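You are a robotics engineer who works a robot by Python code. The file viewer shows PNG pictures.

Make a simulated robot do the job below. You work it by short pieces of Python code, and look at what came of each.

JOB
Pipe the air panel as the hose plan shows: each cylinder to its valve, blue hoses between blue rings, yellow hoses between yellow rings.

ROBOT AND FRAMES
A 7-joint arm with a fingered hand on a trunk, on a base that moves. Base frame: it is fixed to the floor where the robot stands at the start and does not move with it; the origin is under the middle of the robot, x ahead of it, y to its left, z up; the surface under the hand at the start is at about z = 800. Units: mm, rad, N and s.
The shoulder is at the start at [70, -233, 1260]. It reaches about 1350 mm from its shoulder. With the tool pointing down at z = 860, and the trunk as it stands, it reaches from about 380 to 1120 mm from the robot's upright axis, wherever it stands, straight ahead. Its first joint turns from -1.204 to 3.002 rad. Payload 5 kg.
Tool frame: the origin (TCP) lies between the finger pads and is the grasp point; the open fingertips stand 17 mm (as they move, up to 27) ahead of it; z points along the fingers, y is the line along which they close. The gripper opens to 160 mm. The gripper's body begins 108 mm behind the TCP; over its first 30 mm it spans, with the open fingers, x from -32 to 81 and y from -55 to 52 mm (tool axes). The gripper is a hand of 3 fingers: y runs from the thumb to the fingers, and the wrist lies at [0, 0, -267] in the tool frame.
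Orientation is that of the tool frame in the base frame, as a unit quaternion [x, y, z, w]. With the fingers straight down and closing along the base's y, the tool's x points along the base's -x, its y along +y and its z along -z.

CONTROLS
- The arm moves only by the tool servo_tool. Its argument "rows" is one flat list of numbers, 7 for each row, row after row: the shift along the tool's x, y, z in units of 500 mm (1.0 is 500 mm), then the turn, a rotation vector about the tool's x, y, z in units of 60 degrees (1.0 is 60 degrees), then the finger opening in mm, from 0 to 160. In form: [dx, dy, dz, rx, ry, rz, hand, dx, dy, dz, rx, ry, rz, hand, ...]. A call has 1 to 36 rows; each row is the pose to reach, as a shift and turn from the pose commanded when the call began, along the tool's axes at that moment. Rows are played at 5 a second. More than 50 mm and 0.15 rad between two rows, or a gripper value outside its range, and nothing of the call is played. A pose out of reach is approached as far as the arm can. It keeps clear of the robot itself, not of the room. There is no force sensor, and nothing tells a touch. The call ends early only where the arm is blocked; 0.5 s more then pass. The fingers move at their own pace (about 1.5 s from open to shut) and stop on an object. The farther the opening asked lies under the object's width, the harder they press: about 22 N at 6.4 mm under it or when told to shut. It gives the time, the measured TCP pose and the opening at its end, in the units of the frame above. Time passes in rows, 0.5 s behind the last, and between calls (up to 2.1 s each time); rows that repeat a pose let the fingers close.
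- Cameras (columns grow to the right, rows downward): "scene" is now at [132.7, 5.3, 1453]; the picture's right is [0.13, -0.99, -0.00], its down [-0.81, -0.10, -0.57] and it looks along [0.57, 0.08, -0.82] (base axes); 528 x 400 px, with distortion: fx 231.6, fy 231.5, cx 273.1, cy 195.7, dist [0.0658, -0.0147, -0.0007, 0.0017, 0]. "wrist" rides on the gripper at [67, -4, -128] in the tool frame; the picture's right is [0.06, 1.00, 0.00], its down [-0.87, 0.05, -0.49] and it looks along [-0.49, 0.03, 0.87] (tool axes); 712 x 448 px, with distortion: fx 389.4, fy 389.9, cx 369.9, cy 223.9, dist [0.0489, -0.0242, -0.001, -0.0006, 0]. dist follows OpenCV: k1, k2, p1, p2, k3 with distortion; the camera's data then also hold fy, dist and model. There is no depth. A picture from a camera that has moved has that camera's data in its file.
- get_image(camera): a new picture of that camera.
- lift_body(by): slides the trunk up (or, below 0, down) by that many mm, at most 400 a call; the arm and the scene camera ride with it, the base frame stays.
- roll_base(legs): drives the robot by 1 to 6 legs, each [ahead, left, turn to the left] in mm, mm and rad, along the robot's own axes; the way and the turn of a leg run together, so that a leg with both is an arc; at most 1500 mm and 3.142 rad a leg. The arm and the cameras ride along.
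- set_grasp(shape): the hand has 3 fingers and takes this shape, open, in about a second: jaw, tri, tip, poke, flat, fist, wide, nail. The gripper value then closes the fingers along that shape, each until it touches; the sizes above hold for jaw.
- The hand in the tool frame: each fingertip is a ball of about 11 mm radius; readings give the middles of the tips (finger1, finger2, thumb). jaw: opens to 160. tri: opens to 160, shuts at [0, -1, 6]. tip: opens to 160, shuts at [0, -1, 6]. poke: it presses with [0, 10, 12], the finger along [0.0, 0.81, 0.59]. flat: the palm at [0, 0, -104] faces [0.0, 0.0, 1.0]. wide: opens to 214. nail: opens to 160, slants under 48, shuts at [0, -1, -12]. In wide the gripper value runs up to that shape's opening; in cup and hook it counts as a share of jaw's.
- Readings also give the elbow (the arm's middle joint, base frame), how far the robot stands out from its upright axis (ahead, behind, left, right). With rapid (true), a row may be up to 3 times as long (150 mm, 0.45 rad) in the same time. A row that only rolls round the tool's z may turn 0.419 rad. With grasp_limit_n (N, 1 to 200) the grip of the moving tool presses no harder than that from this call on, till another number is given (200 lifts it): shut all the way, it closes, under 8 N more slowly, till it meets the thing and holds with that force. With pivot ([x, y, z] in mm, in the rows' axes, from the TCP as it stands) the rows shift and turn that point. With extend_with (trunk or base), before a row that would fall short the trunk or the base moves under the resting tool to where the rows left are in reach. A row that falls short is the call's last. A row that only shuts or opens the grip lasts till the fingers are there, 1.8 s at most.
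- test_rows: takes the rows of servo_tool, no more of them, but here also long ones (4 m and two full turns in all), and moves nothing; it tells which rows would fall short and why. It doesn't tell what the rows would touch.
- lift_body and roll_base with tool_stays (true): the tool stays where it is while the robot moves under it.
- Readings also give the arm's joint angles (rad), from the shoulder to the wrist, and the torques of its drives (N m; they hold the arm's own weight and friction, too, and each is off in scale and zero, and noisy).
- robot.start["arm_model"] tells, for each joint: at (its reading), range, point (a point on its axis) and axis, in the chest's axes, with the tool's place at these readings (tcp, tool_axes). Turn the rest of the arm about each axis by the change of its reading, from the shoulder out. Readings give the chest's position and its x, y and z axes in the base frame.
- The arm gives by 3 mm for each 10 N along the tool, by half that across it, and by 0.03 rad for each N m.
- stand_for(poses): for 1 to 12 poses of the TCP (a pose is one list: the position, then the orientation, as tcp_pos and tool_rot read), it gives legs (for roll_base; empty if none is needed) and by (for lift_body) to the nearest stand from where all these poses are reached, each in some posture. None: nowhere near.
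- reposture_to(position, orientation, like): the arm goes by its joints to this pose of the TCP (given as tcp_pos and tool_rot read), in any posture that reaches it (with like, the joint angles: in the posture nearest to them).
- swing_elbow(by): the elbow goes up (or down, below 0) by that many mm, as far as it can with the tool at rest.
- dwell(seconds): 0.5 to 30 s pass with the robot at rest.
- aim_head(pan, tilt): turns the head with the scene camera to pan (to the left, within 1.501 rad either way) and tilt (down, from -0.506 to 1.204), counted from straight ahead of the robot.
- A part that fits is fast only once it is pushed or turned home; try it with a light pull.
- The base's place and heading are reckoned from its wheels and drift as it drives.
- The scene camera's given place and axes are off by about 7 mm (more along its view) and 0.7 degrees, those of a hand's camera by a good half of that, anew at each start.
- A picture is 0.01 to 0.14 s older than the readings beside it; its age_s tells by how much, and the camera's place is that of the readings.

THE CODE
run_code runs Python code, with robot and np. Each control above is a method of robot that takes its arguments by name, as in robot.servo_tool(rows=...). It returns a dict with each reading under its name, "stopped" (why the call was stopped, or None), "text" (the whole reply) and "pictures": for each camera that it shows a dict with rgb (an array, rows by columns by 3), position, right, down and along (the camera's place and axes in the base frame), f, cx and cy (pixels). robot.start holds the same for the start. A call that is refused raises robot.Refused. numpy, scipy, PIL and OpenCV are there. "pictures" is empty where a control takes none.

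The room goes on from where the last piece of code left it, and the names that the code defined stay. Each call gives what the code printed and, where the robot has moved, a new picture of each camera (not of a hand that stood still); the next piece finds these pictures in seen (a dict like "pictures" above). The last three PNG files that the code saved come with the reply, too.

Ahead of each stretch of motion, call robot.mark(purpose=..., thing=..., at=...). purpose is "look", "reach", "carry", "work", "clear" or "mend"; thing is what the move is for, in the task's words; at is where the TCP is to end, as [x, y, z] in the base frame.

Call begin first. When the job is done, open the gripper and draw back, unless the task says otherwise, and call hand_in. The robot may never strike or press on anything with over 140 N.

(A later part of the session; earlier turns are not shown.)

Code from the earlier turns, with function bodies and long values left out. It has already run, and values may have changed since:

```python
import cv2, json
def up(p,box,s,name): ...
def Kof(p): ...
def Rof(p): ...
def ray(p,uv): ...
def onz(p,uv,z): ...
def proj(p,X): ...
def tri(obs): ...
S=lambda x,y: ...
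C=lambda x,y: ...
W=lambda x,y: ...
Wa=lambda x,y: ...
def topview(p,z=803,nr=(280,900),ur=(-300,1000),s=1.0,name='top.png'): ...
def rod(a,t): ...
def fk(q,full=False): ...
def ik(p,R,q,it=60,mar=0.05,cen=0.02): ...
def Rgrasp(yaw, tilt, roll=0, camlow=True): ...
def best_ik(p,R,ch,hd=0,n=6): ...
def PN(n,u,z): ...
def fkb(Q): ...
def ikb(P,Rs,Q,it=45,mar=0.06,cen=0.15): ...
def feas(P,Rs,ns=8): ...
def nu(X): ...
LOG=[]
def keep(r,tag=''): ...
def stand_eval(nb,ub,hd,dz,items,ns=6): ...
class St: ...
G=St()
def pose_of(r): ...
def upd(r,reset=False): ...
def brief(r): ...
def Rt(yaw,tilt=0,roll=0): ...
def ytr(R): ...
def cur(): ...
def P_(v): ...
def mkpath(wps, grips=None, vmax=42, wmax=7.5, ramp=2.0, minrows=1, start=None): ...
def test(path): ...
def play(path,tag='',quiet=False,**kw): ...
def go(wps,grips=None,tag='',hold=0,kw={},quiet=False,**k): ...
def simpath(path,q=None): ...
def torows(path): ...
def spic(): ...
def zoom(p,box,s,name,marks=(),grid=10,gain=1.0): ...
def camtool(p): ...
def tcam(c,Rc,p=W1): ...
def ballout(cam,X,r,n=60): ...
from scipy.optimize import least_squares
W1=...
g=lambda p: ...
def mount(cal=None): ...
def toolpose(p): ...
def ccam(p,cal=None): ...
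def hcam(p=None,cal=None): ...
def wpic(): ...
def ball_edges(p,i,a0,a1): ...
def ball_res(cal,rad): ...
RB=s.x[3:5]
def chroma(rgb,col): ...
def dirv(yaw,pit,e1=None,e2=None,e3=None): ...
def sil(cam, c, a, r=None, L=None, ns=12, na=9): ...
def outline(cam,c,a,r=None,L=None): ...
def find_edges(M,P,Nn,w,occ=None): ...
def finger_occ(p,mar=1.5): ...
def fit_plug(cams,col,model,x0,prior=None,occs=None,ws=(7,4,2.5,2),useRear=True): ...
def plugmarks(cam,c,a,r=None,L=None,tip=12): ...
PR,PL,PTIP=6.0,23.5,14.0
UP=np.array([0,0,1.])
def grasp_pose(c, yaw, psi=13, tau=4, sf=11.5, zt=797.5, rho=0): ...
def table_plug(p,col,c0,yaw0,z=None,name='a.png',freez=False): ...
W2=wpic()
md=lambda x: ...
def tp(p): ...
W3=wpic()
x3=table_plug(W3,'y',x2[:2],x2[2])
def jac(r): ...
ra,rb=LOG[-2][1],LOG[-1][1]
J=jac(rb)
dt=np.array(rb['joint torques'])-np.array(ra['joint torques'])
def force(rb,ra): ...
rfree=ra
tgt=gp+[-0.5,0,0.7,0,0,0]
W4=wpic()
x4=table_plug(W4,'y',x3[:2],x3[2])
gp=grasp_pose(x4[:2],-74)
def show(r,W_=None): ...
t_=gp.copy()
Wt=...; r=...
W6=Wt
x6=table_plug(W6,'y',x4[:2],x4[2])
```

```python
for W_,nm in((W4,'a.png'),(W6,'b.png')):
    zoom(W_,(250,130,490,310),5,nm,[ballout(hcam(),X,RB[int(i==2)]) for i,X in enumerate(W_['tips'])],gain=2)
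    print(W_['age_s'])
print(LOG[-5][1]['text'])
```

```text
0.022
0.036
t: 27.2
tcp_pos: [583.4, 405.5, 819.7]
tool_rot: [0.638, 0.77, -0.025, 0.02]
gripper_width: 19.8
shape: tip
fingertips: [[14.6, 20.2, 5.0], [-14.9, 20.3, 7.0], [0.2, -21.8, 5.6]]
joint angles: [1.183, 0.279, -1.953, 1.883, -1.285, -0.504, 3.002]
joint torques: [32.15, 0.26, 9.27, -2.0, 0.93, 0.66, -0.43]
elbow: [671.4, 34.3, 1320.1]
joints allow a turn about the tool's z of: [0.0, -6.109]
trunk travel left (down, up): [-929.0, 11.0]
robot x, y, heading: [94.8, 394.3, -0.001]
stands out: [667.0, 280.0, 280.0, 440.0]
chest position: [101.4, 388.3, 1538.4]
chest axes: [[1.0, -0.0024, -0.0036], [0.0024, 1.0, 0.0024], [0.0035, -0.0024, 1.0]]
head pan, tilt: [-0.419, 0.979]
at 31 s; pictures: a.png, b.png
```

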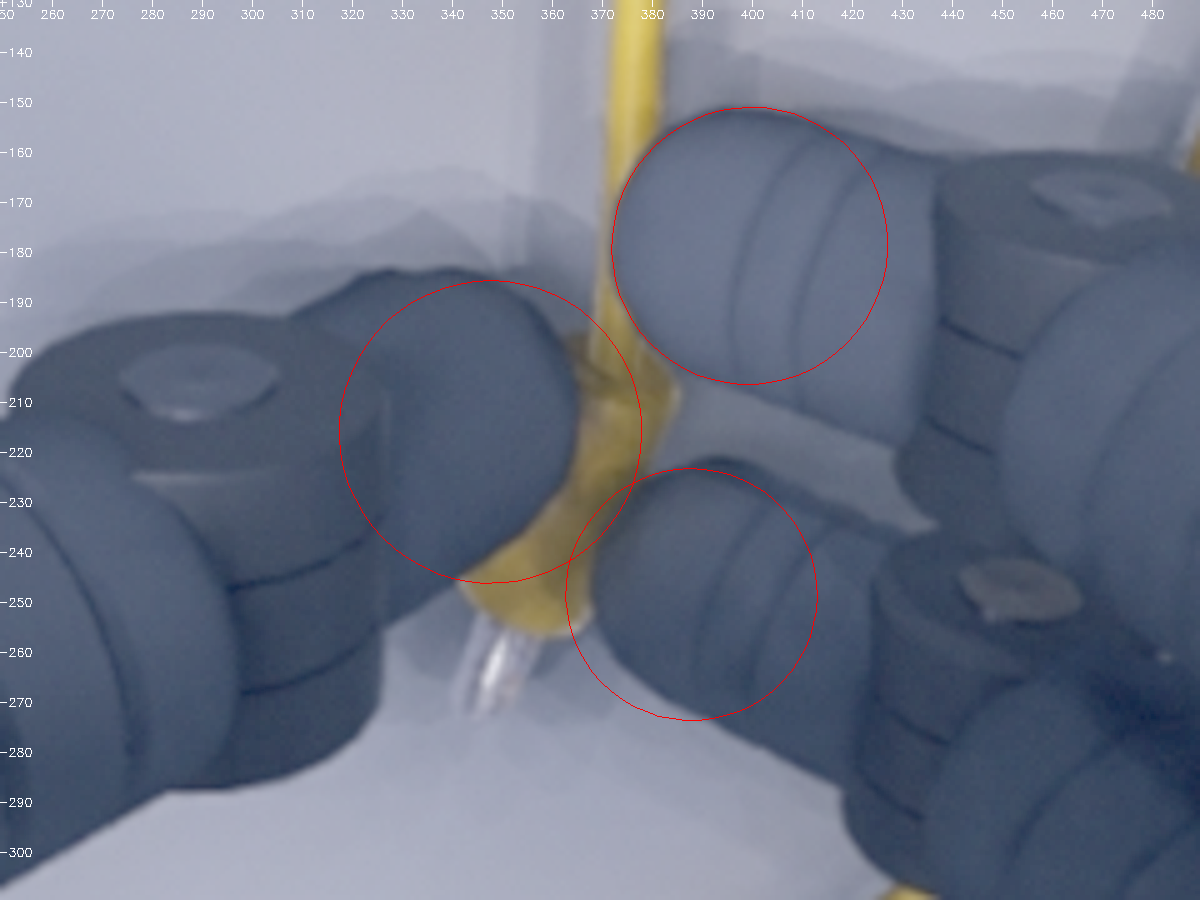

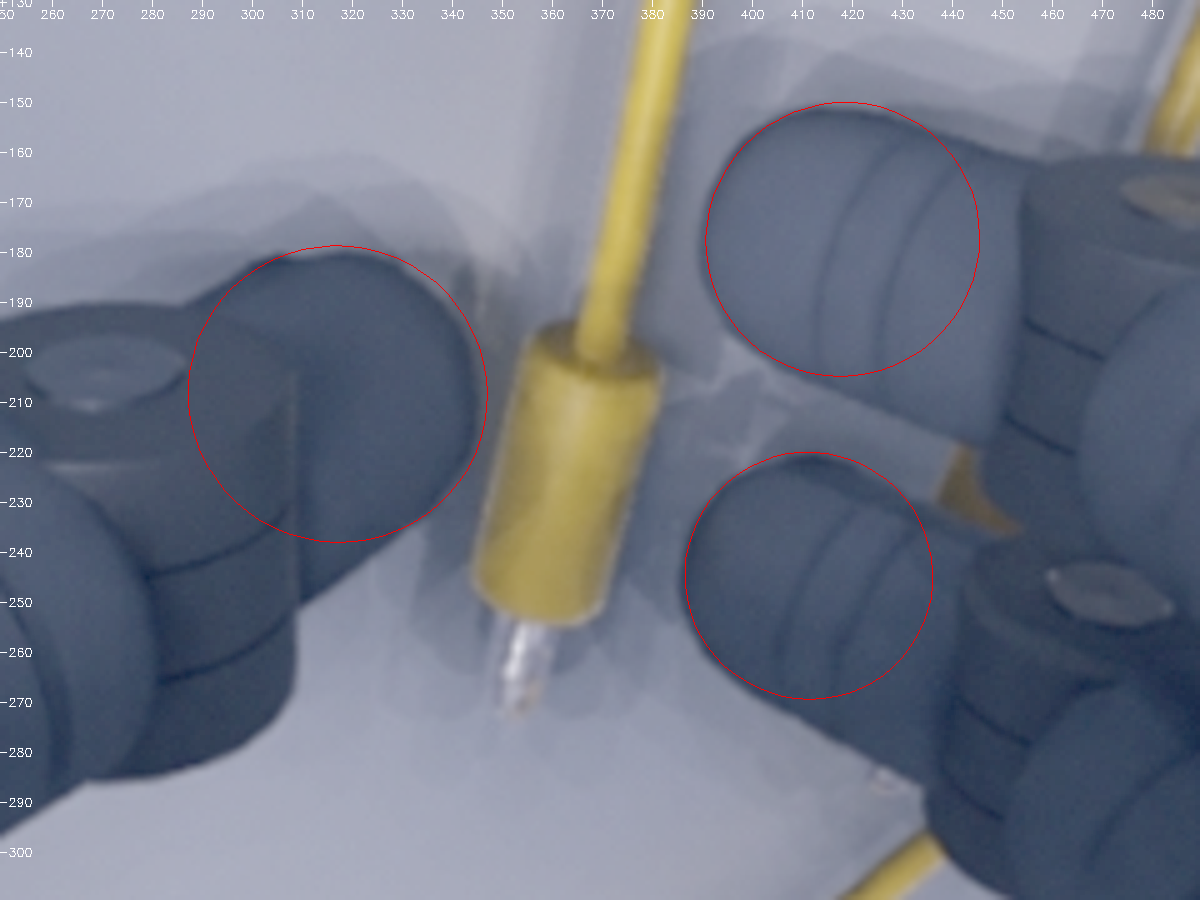

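```python
s=least_squares(lambda x:np.r_[ball_res(np.r_[x[:3],0,0,0],x[3:5])/.5,x[:2]/3,(x[2]+4.2)/.05],[4,1,-4,10,11],loss='soft_l1');print(s.x,np.std(s.fun))
CAL=np.r_[s.x[:3],0,0,0];RB=s.x[3:5];ZT=800.
print(fit_plug([ccam(W1),ccam(W2),ccam(W3)],'y',md,[421,563,806,-73,6,23.5],occs=[finger_occ(W1),finger_occ(W2),finger_occ(W3)]))
x6=table_plug(W6,'y',x6[:2],x6[2],name=None)
def grasp_pose(c,yaw,psi=14,tau=3,sf=11.5,zt=800,rho=0):
    a=dirv(yaw,0);m=np.cross(UP,a)
    R=rod(a,np.radians(rho))@rod(m,-np.radians(tau))@Rt(yaw+psi)
    dy=(27-15*np.sin(np.radians(psi)))/np.cos(np.radians(psi))
    f2=np.array([-15,-.85+dy/2,6.]);th=np.array([0,-.85-dy/2,5.2]);f1=np.array([15,-.85+dy/2,6.])
    F,T,F1=R@f2,R@th,R@f1
    lat=(F@m+T@m+1.2)/2
    p=PN(c[0],c[1],0)+a*(PL/2-sf-F@a)-m*lat
    p[2]=zt+max(13.2-F[2],13.2-F1[2],14-T[2])
    y=ytr(R);y[0]+=360*np.round((yaw+psi-y[0])/360)
    return np.r_[nu(p),y]
gp=grasp_pose(x6[:2],x6[2]);print(gp,'now',tp(W6),cur())
d=gp-tp(W6);t_=cur()+np.r_[d[:2],0,d[3:]];t_[2]=820.3
robot.mark(purpose='reach',thing='yellow hose for FORM, first plug',at=list(P_(t_)))
r=go([t_],[17],'centre',quiet=True);W7=wpic();show(r,W7);table_plug(W7,'y',x6[:2],x6[2],name=None)
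t_[2]=819;r=go([t_],[0],'close',hold=3,quiet=True);W8=wpic();show(r,W8)
robot.mark(purpose='carry',thing='yellow hose plug to FORM yellow port',at=list(PN(690,431,995)))
t_[2]=850;r=go([t_],[0],'lift',vmax=12,quiet=True);W9=wpic();show(r,W9)
zoom(W8,(290,150,450,300),6,'a.png',gain=2);zoom(W9,(290,150,450,300),6,'b.png',gain=2);
```

```text
[ 5.31  1.03 -3.7  10.11 11.13] 1.6107895174552131
[420.25 563.15 804.65 -73.05   6.12  23.08]
plug [424.15 562.36 -70.26 805.82  -0.21] rms 0.4 n 37
[418.64 573.02 820.1  -56.28   2.91  -0.73] now [419.41 574.17 820.4  -61.04   3.53  -0.73] [417.87 575.07 818.   -61.03   3.9   -0.9 ]
cmd z 820.3 read [415.22 572.5  820.4 ] cam [417.75 573.51 821.47 -56.22   3.27  -0.68] w 16.1 [[15.0, 20.8, 6.8], [-14.5, 19.2, 6.1], [0.5, -19.2, 4.9]] F [ 0.03 -0.82  2.5 ]
plug [424.41 563.76 -70.03 805.79  -0.16] rms 0.38 n 37
cmd z 819.0 read [417.75 572.85 819.6 ] cam [416.81 572.33 819.61 -56.2    3.31  -0.73] w 1.1 [[15.5, 7.2, 5.7], [-14.9, 11.7, 6.0], [-0.8, -13.1, 4.6]] F [0.76 0.15 2.77]
cmd z 850.0 read [416.73 573.02 848.3 ] cam [418.96 573.55 850.11 -56.2    3.31  -0.82] w 0.2 [[15.0, 3.8, 5.9], [-13.9, 5.9, 5.0], [-0.3, -7.2, 3.2]] F [ 0.62  0.79 -5.21]
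at 35 s; pictures: scene, wrist, a.png, b.png
```

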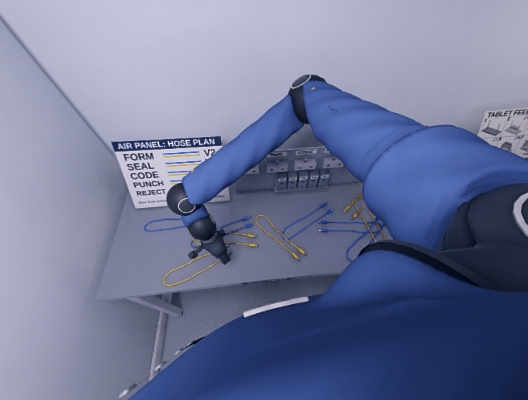

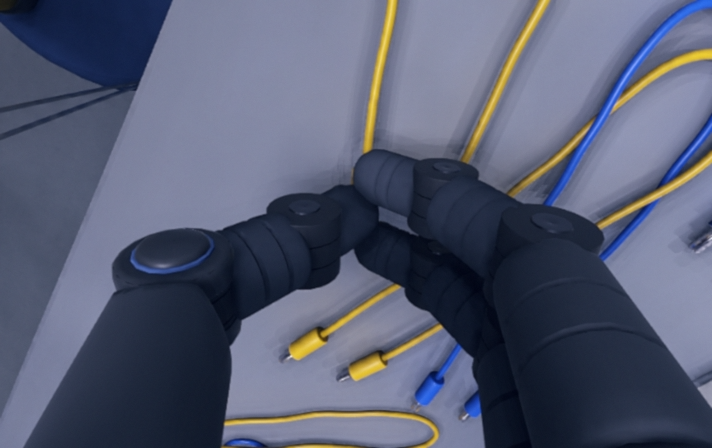

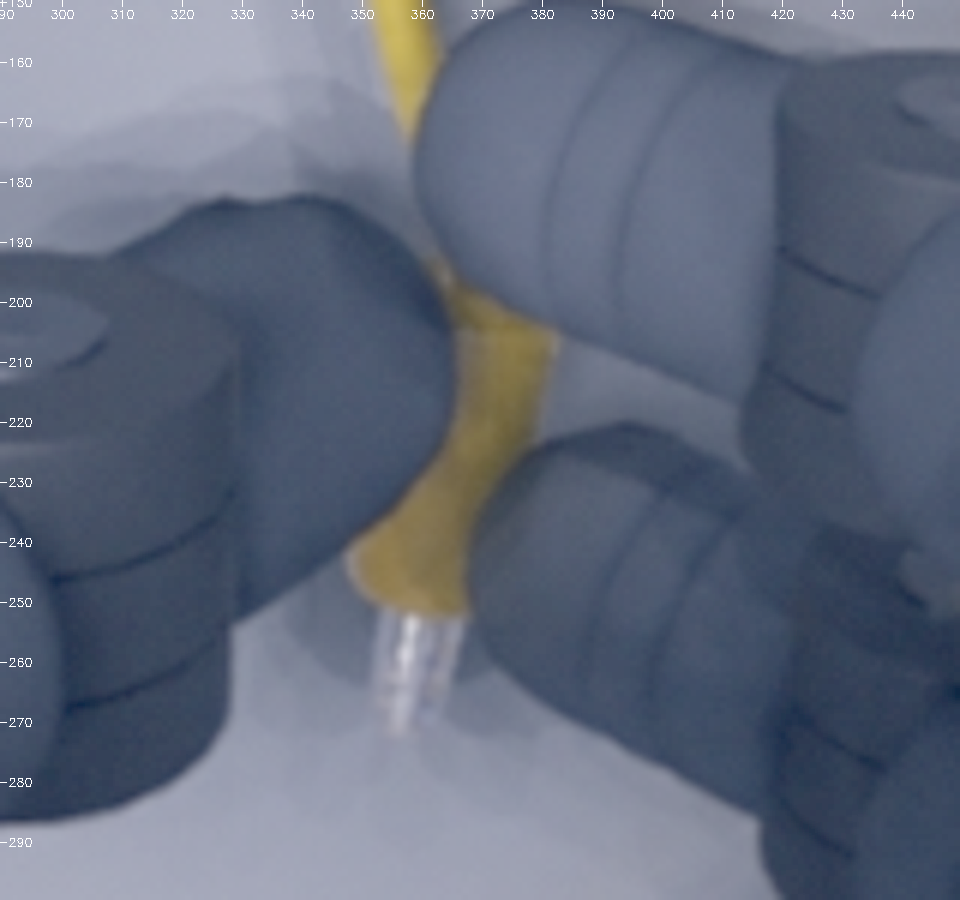

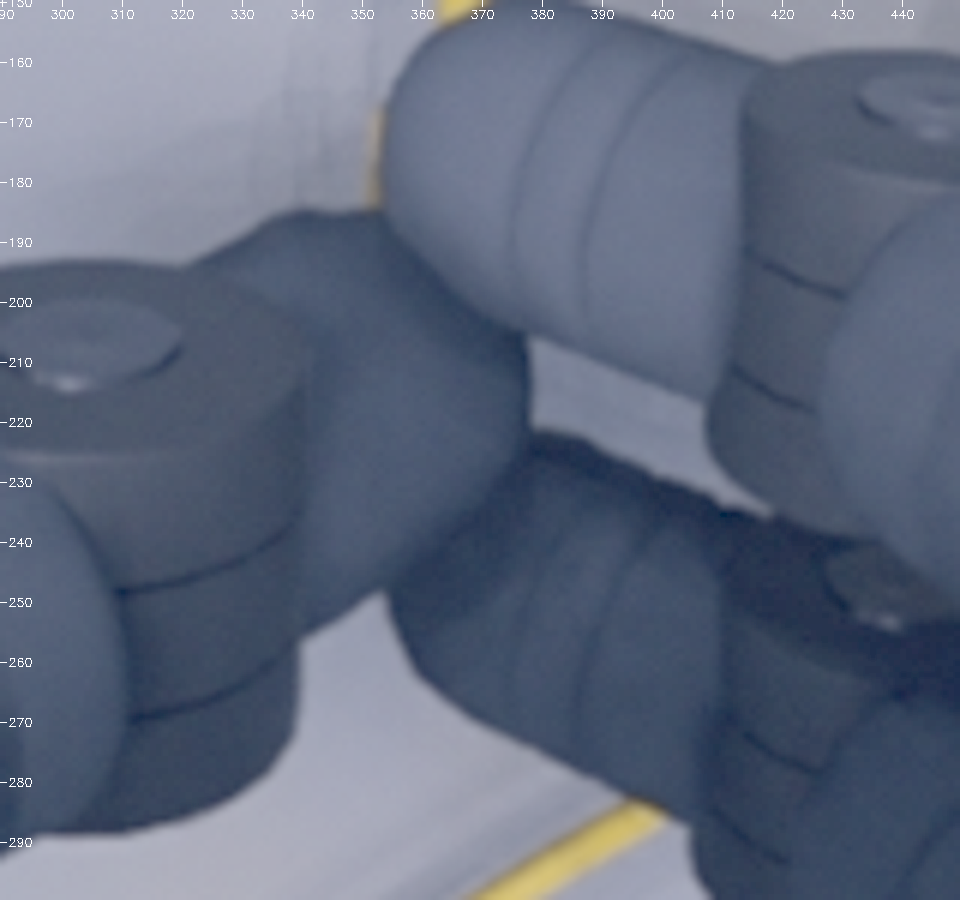

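```python
robot.mark(purpose='mend',thing='yellow hose for FORM, first plug: take it with the nails',at=list(P_(t_)-[0,0,45]))
r=robot.set_grasp(shape='nail');upd(r);G.grip=160
t_=cur();t_[2]=835
r=go([t_],[20],'nail hover',quiet=True,hold=4);W10=wpic();show(r,W10)
x=table_plug(W10,'y',x6[:2],x6[2])
```

```text
cmd z 835.0 read [416.37 573.75 833.8 ] cam [418.44 573.69 834.32 -56.22   3.39  -0.7 ] w 79.7 [[15.4, 43.7, 1.0], [-14.6, 41.2, -0.6], [-0.3, -56.6, 4.8]] F [ 0.01 -0.51 -0.86]
plug [422.24 561.63 -58.88 806.    -0.21] rms 0.46 n 37
at 38 s; pictures: scene, wrist, a.png
```

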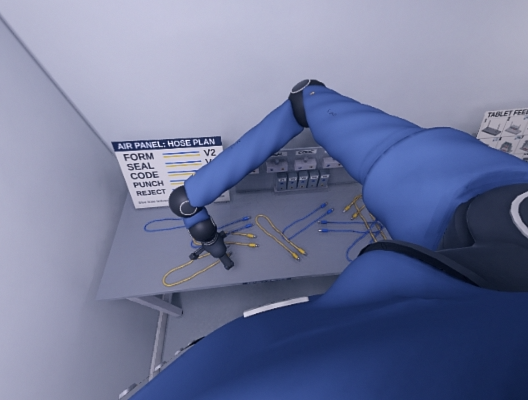

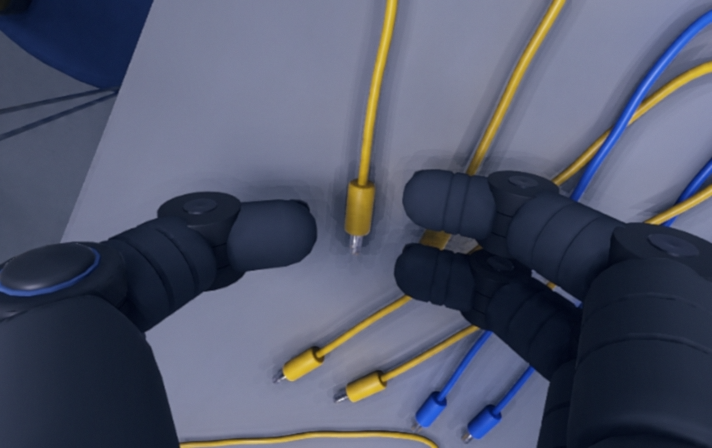

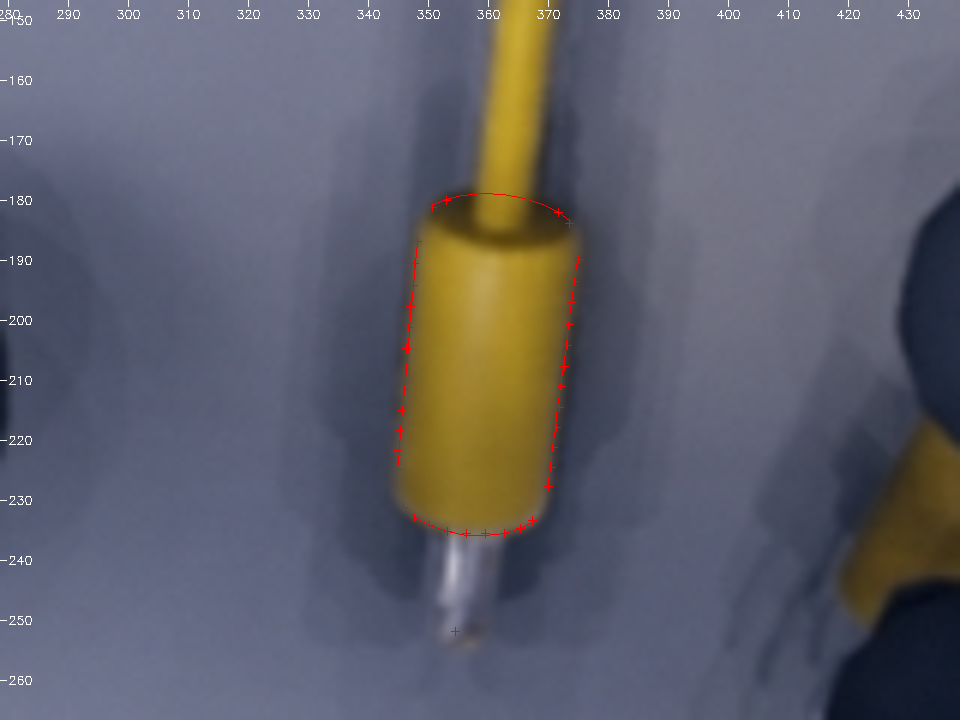

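```python
W11=wpic()
cam=hcam()
def onx(uv,x):
    o,d=ray(cam,uv);return o+d*(x-o[0])/d[0]
print('nail: f1 DIP',onx((521,181),26),'PIP',onx((668,246),27),'thumb IP',onx((200,206),12),'MCP',onx((48,268),14))
print('tip: f1 DIP',onx((508,172),26),'PIP',onx((617,232),27),'thumb IP',onx((253,205),12),'MCP',onx((112,258),14))
xn=table_plug(W11,'y',x[:2],x[2],name=None)
a=dirv(xn[2],0);m=np.cross(UP,a)
def grasp_pose(c,yaw,psi=9,tau=3,sf=10,zt=800,rho=0):
    a=dirv(yaw,0);m=np.cross(UP,a)
    R=rod(a,np.radians(rho))@rod(m,-np.radians(tau))@Rt(yaw+psi)
    dy=(30-15*np.sin(np.radians(psi)))/np.cos(np.radians(psi))
    f2=np.array([-15,-.85+dy/2,-11.7]);th=np.array([0,-.85-dy/2,-11.9]);f1=np.array([15,-.85+dy/2,-11.7])
    F,T,F1=R@f2,R@th,R@f1
    lat=(F@m+T@m+1.2)/2
    p=PN(c[0],c[1],0)+a*(PL/2-sf-F@a)-m*lat
    p[2]=zt+max(HN-F[2],HN-F1[2],HN+.8-T[2])
    y=ytr(R);y[0]+=360*np.round((yaw+psi-y[0])/360)
    return np.r_[nu(p),y]
HN=12.5
gp=grasp_pose(xn[:2],xn[2]);print(gp)
hy=dirv(gp[3]+90,0)
t_=gp.copy();t_[:3]-=nu(hy)*30;t_[2]=838
for k,w_ in enumerate((50,70,90)):
    r=go([cur()+(t_-cur())/(3-k)],[w_],'nail open',quiet=True,hold=1);print(r['gripper_width'],r['fingertips'])
W12=wpic();show(r,W12)
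zoom(W12,(150,100,650,350),3,'a.png',[ballout(hcam(),X,RB[int(i==2)]) for i,X in enumerate(W12['tips'])],gain=1.6,grid=50);
```

```text
nail: f1 DIP [ 26.    47.02 -17.77] PIP [ 27.    67.94 -54.9 ] thumb IP [ 12.   -53.84 -19.98] MCP [ 14.   -73.22 -57.64]
tip: f1 DIP [ 26.    45.16 -10.54] PIP [ 27.    59.21 -49.52] thumb IP [ 12.   -37.96 -17.22] MCP [ 14.   -61.99 -52.65]
plug [422.22 561.67 -58.58 806.03  -0.21] rms 0.45 n 37
[416.01 570.04 801.7  -49.6    2.96  -0.47]
49.3 [[15.0, 34.7, -9.8], [-15.4, 34.8, -10.6], [0.4, -37.1, -12.3]]
70.4 [[15.1, 45.8, 5.3], [-14.5, 45.0, 5.2], [0.9, -46.7, 3.6]]
88.3 [[15.2, 55.3, 5.4], [-15.1, 55.3, 6.4], [-0.1, -56.5, 5.4]]
cmd z 838.0 read [393.   550.57 837.  ] cam [393.45 551.2  836.5  -49.47   2.96  -0.18] w 88.3 [[15.2, 55.3, 5.4], [-15.1, 55.3, 6.4], [-0.1, -56.5, 5.4]] F [ 2.07 -0.12 -1.35]
at 41 s; pictures: scene, wrist, a.png
```

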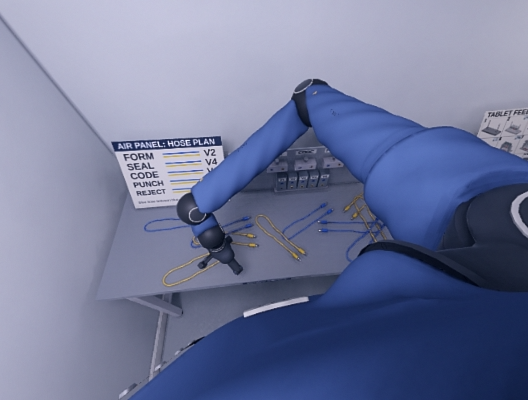

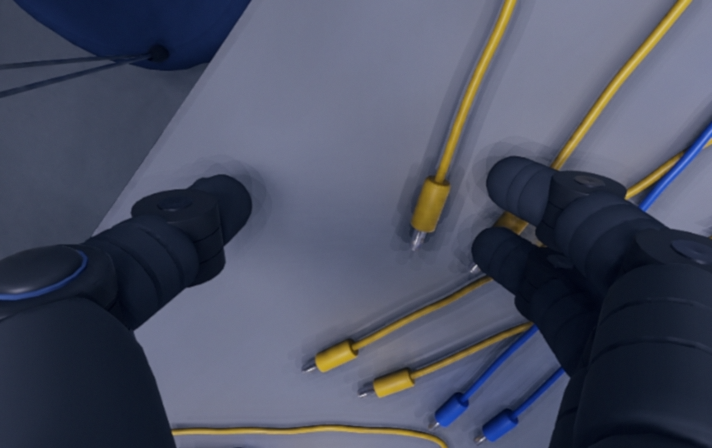

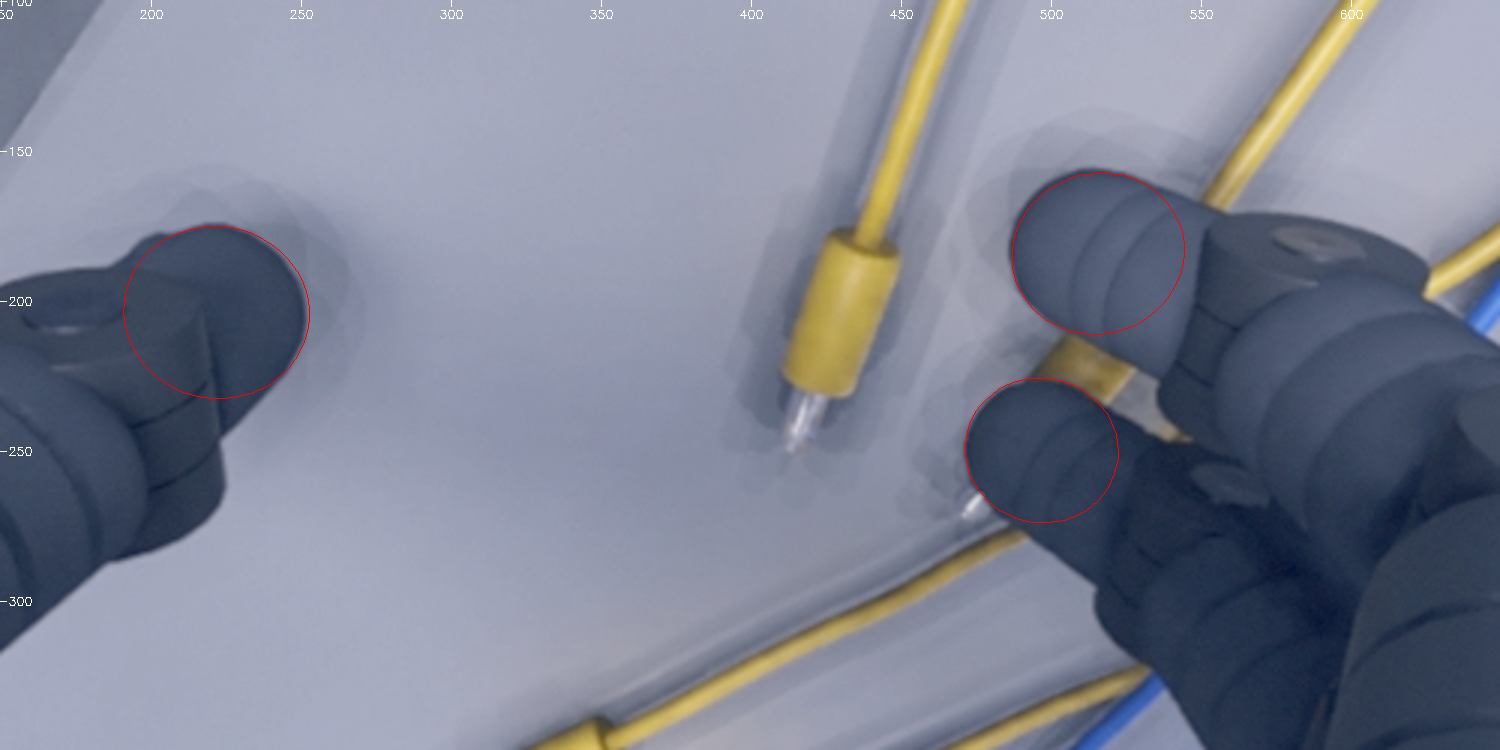

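```python
x=table_plug(W12,'y',x[:2],x[2],name=None)
def rel_plug(W_,x):
    t,R=toolpose(W_);a=dirv(x[2],0);m=np.cross(UP,a);c=PN(x[0],x[1],806)
    return np.array([[PL/2-(t+R@T-c)@a,(t+R@T-c)@m,(t+R@T)[2]-800] for T in W_['tips']])
print(rel_plug(W12,x))
t_=cur();t_[2]=822
r=go([t_],[72],'gap',quiet=True,vmax=10,kw=dict(grasp_limit_n=5));Wt=wpic();show(r,Wt);print(rel_plug(Wt,x))
if force(r,rfree)[2]<6:
  for w_,z in ((63,819.5),(55,813),(46,806.5),(24,805)):
    t_[2]=z;r=go([t_],[w_],'sweep',quiet=True,minrows=2 if w_>30 else 3,ramp=0);Wt=wpic();show(r,Wt)
W13=Wt;zoom(W13,(200,100,600,350),3,'a.png',[ballout(hcam(),X,RB[int(i==2)]) for i,X in enumerate(W13['tips'])],gain=1.6,grid=50);
```

```text
plug [421.83 563.19 -58.76 805.79  -0.2 ] rms 0.45 n 37
[[ 39.84  21.67  30.15]
 [  9.93  26.56  30.72]
 [  6.72 -86.2   31.29]]
cmd z 822.0 read [392.44 549.42 819.5 ] cam [393.93 549.48 820.52 -49.6    3.06  -0.2 ] w 71.8 [[15.0, 46.7, 6.4], [-15.0, 47.4, 5.4], [0.0, -47.7, 4.9]] F [ 0.99  1.76 -2.95]
[[ 36.38  12.78  13.17]
 [  6.97  18.24  15.77]
 [  6.65 -78.03  15.79]]
cmd z 819.5 read [395.07 551.29 820.2 ] cam [394.03 549.33 819.35 -49.52   3.08  -0.18] w 66.9 [[14.6, 41.9, 2.4], [-15.2, 41.7, 2.4], [0.1, -43.3, 0.7]] F [-0.   -0.14 -0.96]
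cmd z 813.0 read [392.81 550.5  812.4 ] cam [394.45 550.54 812.24 -49.56   3.07  -0.16] w 61.0 [[15.2, 37.7, -2.1], [-15.5, 39.5, -2.8], [0.3, -39.0, -4.2]] F [ 2.53  0.53 -2.  ]
cmd z 806.5 read [393.67 549.53 806.6 ] cam [395.3  550.49 806.73 -49.51   3.07  -0.24] w 50.4 [[15.4, 34.1, -11.4], [-15.4, 33.1, -9.7], [-0.1, -35.3, -12.1]] F [ 1.86 -0.57 -0.51]
cmd z 805.0 read [393.07 549.75 805.  ] cam [393.42 551.46 805.52 -49.59   3.06  -0.27] w 24.0 [[14.9, 23.2, -11.8], [-15.2, 21.7, -12.2], [0.2, -22.5, -14.5]] F [1.62 0.47 0.1 ]
at 48 s; pictures: scene, wrist, a.png
```

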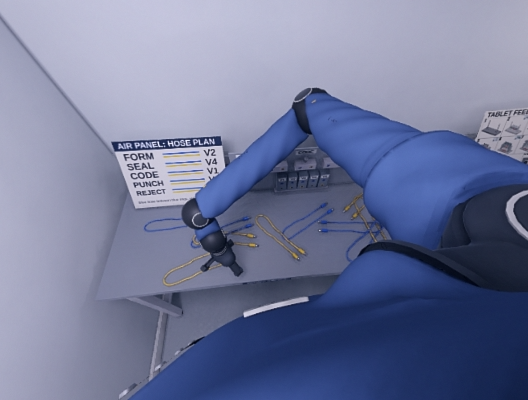

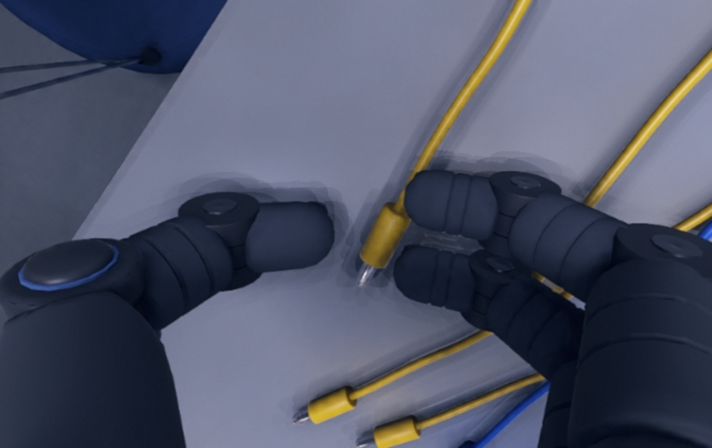

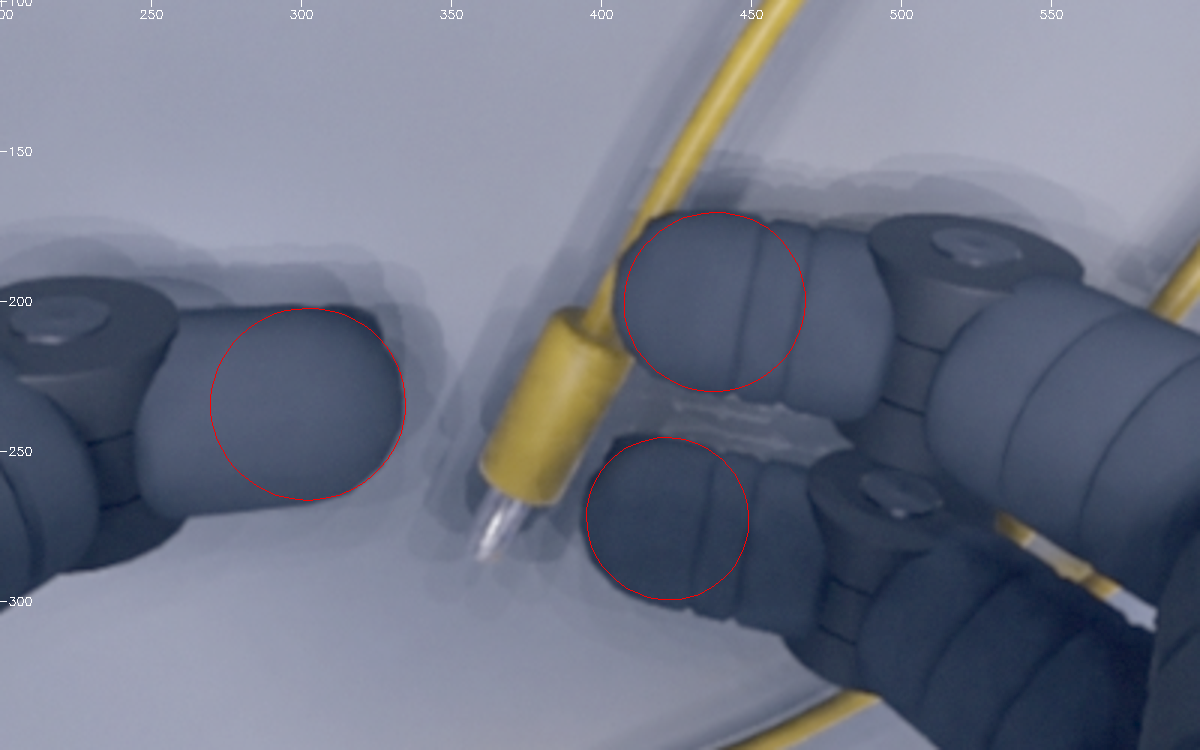

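```python
cam=ccam(W13);c=nu(onz(cam,(385,237),806))
x=table_plug(W13,'y',c[:2],-72,name=None);print(rel_plug(W13,x))
gp=grasp_pose(x[:2],x[2],psi=15,sf=9.5);print(gp,'now',tp(W13),cur())
d=gp-tp(W13);t_=cur()+np.r_[d[:2],0,d[3:]];t_[2]=802
r=go([t_],[22],'centre',quiet=True,minrows=2);Wt=wpic();show(r,Wt)
while force(r,rfree)[2]<3 and t_[2]>796:
    t_[2]-=1.5;r=go([t_],[22],'touch',quiet=True);Wt=wpic();show(r,Wt)
W14=Wt;x=table_plug(W14,'y',x[:2],x[2],name=None);print(rel_plug(W14,x))
r=go([t_],[0],'close',quiet=True,hold=6,kw=dict(grasp_limit_n=5));W15=wpic();show(r,W15)
zoom(W14,(290,160,450,310),6,'a.png',gain=2);zoom(W15,(290,160,450,310),6,'b.png',gain=2);
```

```text
plug [404.12 550.24 -68.02 805.35  -0.23] rms 0.68 n 37
[[ 38.95   7.69  16.4 ]
 [  9.98  15.77  18.42]
 [ 10.72 -31.06  20.1 ]]
[399.41 557.33 801.75 -53.04   2.9   -0.78] now [393.42 551.46 805.52 -49.59   3.06  -0.27] [393.17 550.59 805.   -49.6    2.96  -0.47]
cmd z 802.0 read [400.15 554.65 803.3 ] cam [400.48 555.65 803.39 -53.02   2.67  -0.86] w 22.1 [[15.3, 21.1, -12.3], [-14.9, 22.3, -10.7], [-0.2, -23.5, -13.0]] F [1.57 0.51 0.2 ]
cmd z 800.5 read [399.17 555.05 801.6 ] cam [399.87 555.34 802.58 -53.13   2.66  -0.83] w 22.2 [[15.4, 19.7, -11.3], [-14.9, 22.3, -10.7], [-0.2, -23.5, -13.0]] F [ 2.22  2.14 -2.44]
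cmd z 799.0 read [399.52 554.64 800.9 ] cam [400.61 556.66 801.35 -52.98   2.63  -0.7 ] w 22.1 [[15.3, 20.5, -13.0], [-14.9, 22.3, -10.7], [-0.2, -23.5, -13.0]] F [ 1.9 -0.6  3.3]
plug [409.63 552.95 -52.02 806.02   0.06] rms 0.32 n 8
[[ 35.77  16.08  13.38]
 [  5.47  17.36  12.45]
 [ 21.02 -28.16  14.63]]
cmd z 799.0 read [399.54 555.81 799.9 ] cam [399.9  556.85 799.83 -52.99   2.54  -0.81] w 4.2 [[15.1, 10.9, -13.2], [-14.9, 11.0, -11.7], [0.4, -14.6, -12.6]] F [ 1.95 -0.25  3.33]
at 52 s; pictures: scene, wrist, a.png, b.png
```

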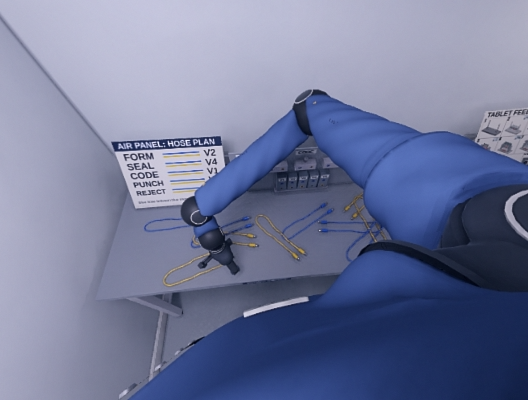

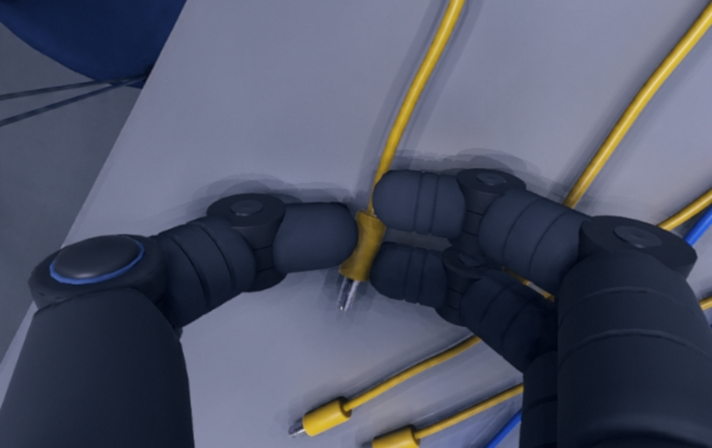

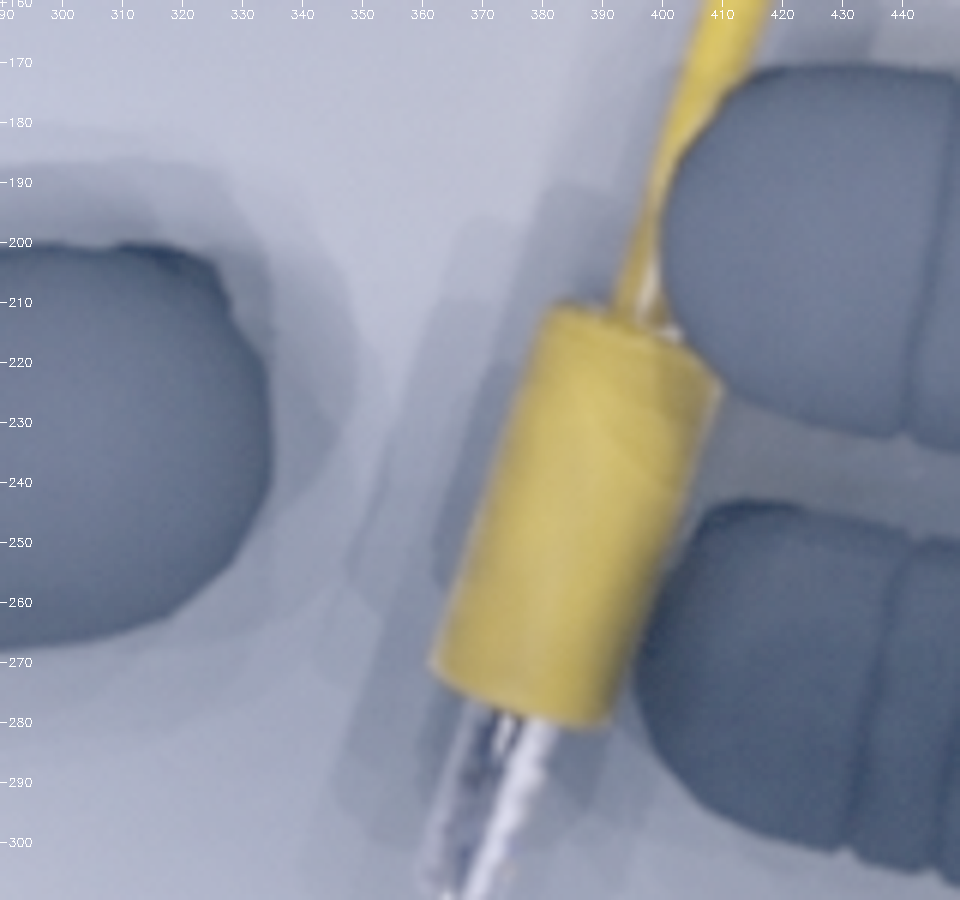

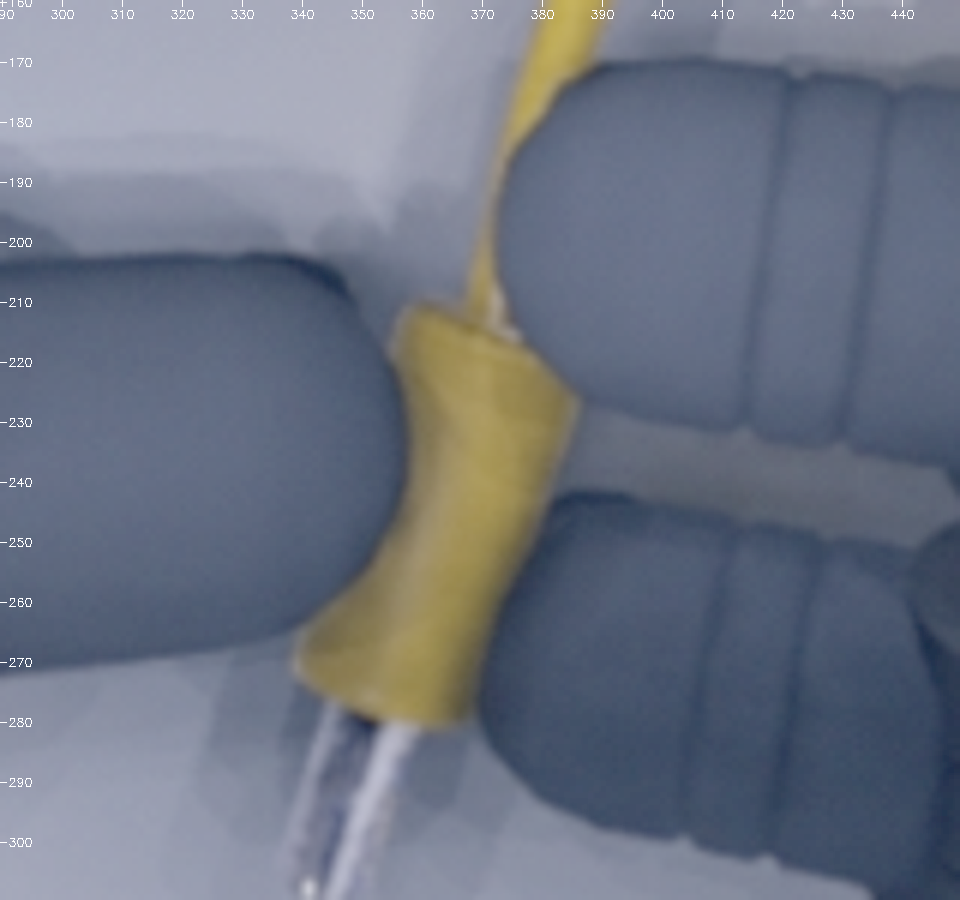

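```python
def hand_plug(W_,col,x0,name='a.png',prior=None,ws=(7,4,2.5,2),useRear=True):
    # sleeve centre (x,y,z) in the tool frame, psi (to the thumb side), pitch (nose toward the fingertips' z, +)
    cam=hcam(W_);md=lambda x:(np.array(x[:3]),hdir(x[3],x[4]))
    pr=prior or (lambda x:np.array([(x[2]-x0[2])/4,(x[4]-x0[4])/15]))
    x=fit_plug([cam],col,md,x0,pr,[finger_occ(W_,.5)],ws=ws,useRear=useRear)
    if name:
        q=proj(cam,md(x)[0]);zoom(W_,(q[0]-80,q[1]-75,q[0]+80,q[1]+85),6,name,plugmarks(cam,*md(x),tip=PTIP)+list(G.edges[0][0][G.edges[0][2]]),gain=1.7)
    print('in hand',x,'rms',round(np.std(G.fit.fun),2),'n',G.edges[0][2].sum());return x
def hdir(psi,pit):
    a,b=np.radians(psi),np.radians(pit);return np.array([-np.cos(a)*np.cos(b),-np.sin(a)*np.cos(b),np.sin(b)])
def hguess(uv,z):
    o,d=ray(hcam(),uv);return o+d*(z-o[2])/d[2]
h=hand_plug(W14,'y',[*hguess((386,247),-9),13,-25],name=None)
h=hand_plug(W15,'y',[*hguess((362,247),-9),13,-25],name='b.png')
t_[2]=801;r=go([t_],[34],'reopen',quiet=True,hold=1);W16=wpic();show(r,W16)
zoom(W16,(270,130,470,330),5,'a.png',gain=1.7);
```

```text
in hand [ -6.93   7.53  -7.68  14.13 -15.18] rms 0.4 n 34
in hand [ -7.38  -1.11  -8.02  13.83 -13.08] rms 0.65 n 18
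cmd z 801.0 read [398.76 557.13 800.9 ] cam [400.19 556.4  801.93 -52.95   2.7   -0.68] w 29.3 [[15.1, 27.2, -12.9], [-15.3, 27.0, -12.5], [0.3, -28.9, -13.3]] F [-0.69  1.61  0.99]
at 53 s; pictures: scene, wrist, b.png, a.png
```

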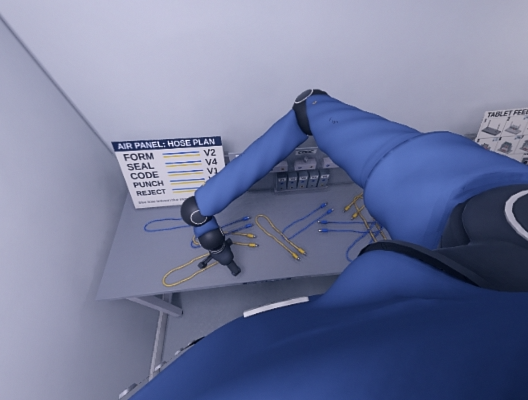

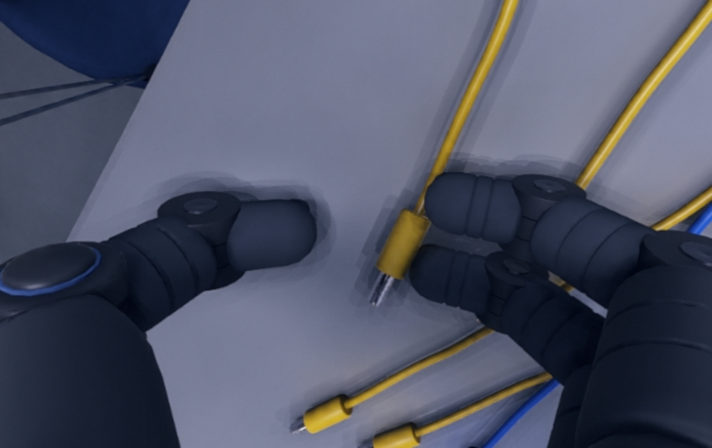

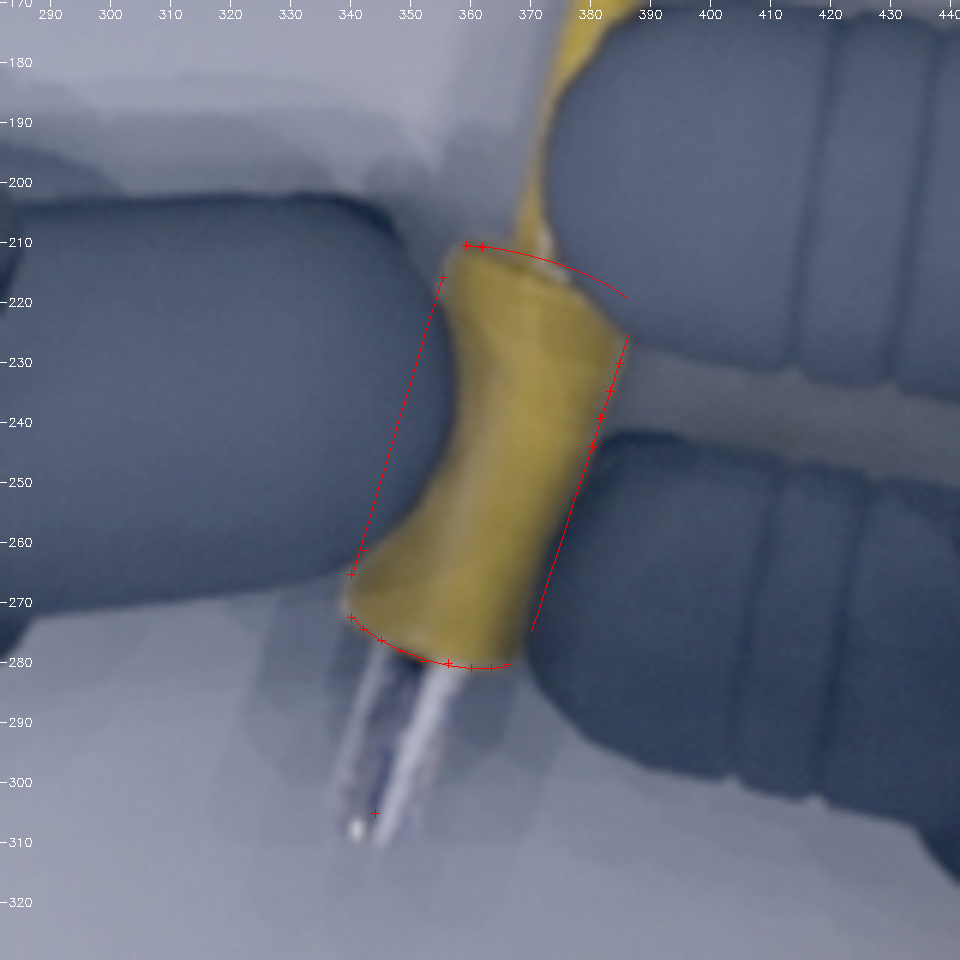

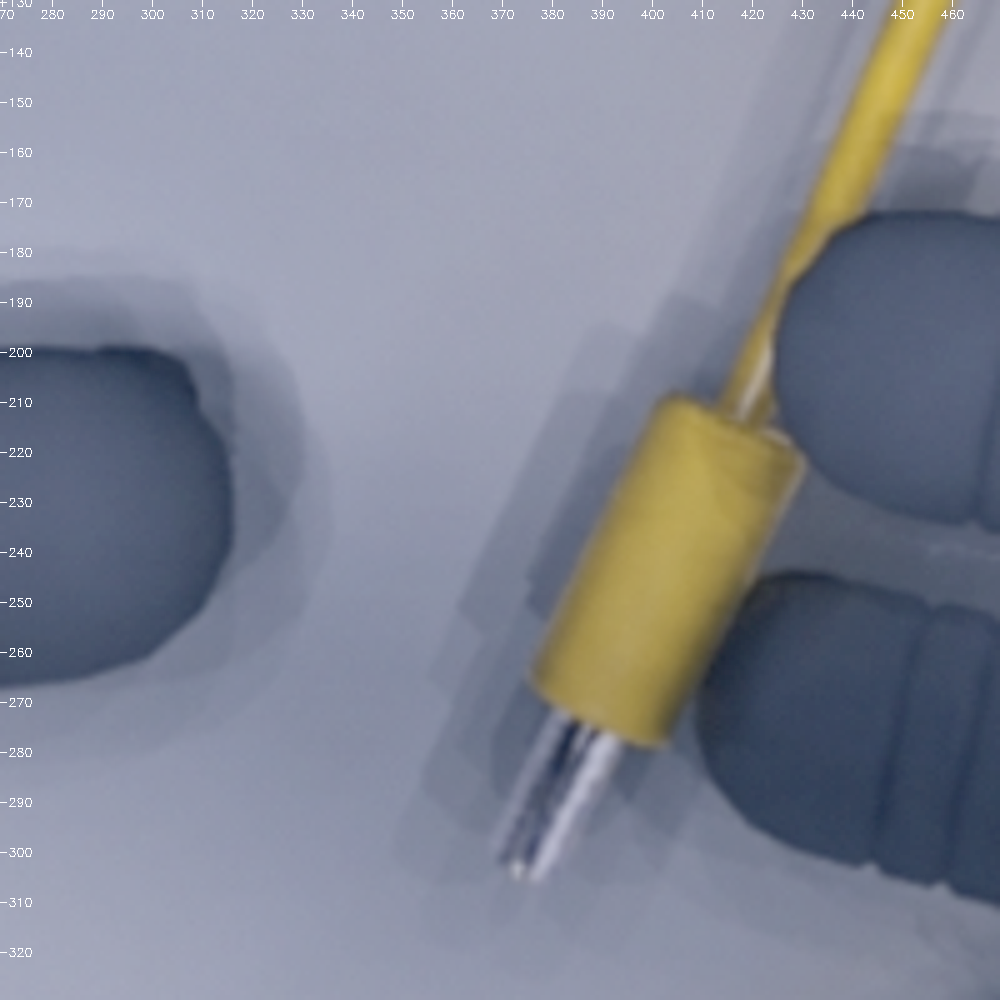

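```python
hy=nu(dirv(cur()[3]+90,0))
a_=cur();a_[:3]-=hy*18
b_=a_.copy();b_[2]=812
r=go([a_],[34],'drag',quiet=True,vmax=12)
r=go([b_],[28],'liftoff',quiet=True,vmax=10,hold=1);W17=wpic();show(r,W17)
def auto_guess(W_,col,near=None):
    M=chroma(W_['rgb'],col)>(25 if col=='y' else 60);D=cv2.distanceTransform(M.astype(np.uint8),cv2.DIST_L2,5)
    if near is not None:
        yy,xx=np.mgrid[:448,:712];D=D*(np.hypot(xx-near[0],yy-near[1])<near[2])
    y_,x_=np.unravel_index(D.argmax(),D.shape);rad=D.max()
    k=int(rad*.75);ker=cv2.getStructuringElement(cv2.MORPH_ELLIPSE,(2*k+1,2*k+1));O=cv2.morphologyEx(M.astype(np.uint8),cv2.MORPH_OPEN,ker)
    n_,lab=cv2.connectedComponents(O);pts=np.argwhere(lab==lab[y_,x_])[:,::-1].astype(float)
    return pts
def guess_table(W_,col,near,yawhint):
    pts=auto_guess(W_,col,near);cam=ccam(W_);X=np.array([nu(onz(cam,q,806))[:2] for q in pts[::3]]);c=X.mean(0);v=np.linalg.svd(X-c,full_matrices=False)[2][0]
    y=np.degrees(np.arctan2(v[1],v[0]));y+=180*np.round((yawhint-y)/180);return c,y
x=table_plug(W17,'y',*guess_table(W17,'y',(400,230,70),-70));print(rel_plug(W17,x))
```

```text
cmd z 812.0 read [384.65 545.65 811.6 ] cam [386.39 545.38 810.73 -52.93   2.78  -0.85] w 28.3 [[14.8, 25.4, -12.1], [-15.0, 24.1, -12.5], [-0.6, -25.9, -12.9]] F [ 1.63 -0.57  2.28]
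plug [402.11 546.56 -67.88 806.03   0.11] rms 0.44 n 34
[[ 38.03   5.73  21.72]
 [  8.96  12.17  23.58]
 [  9.98 -39.85  24.02]]
at 56 s; pictures: scene, wrist, a.png
```

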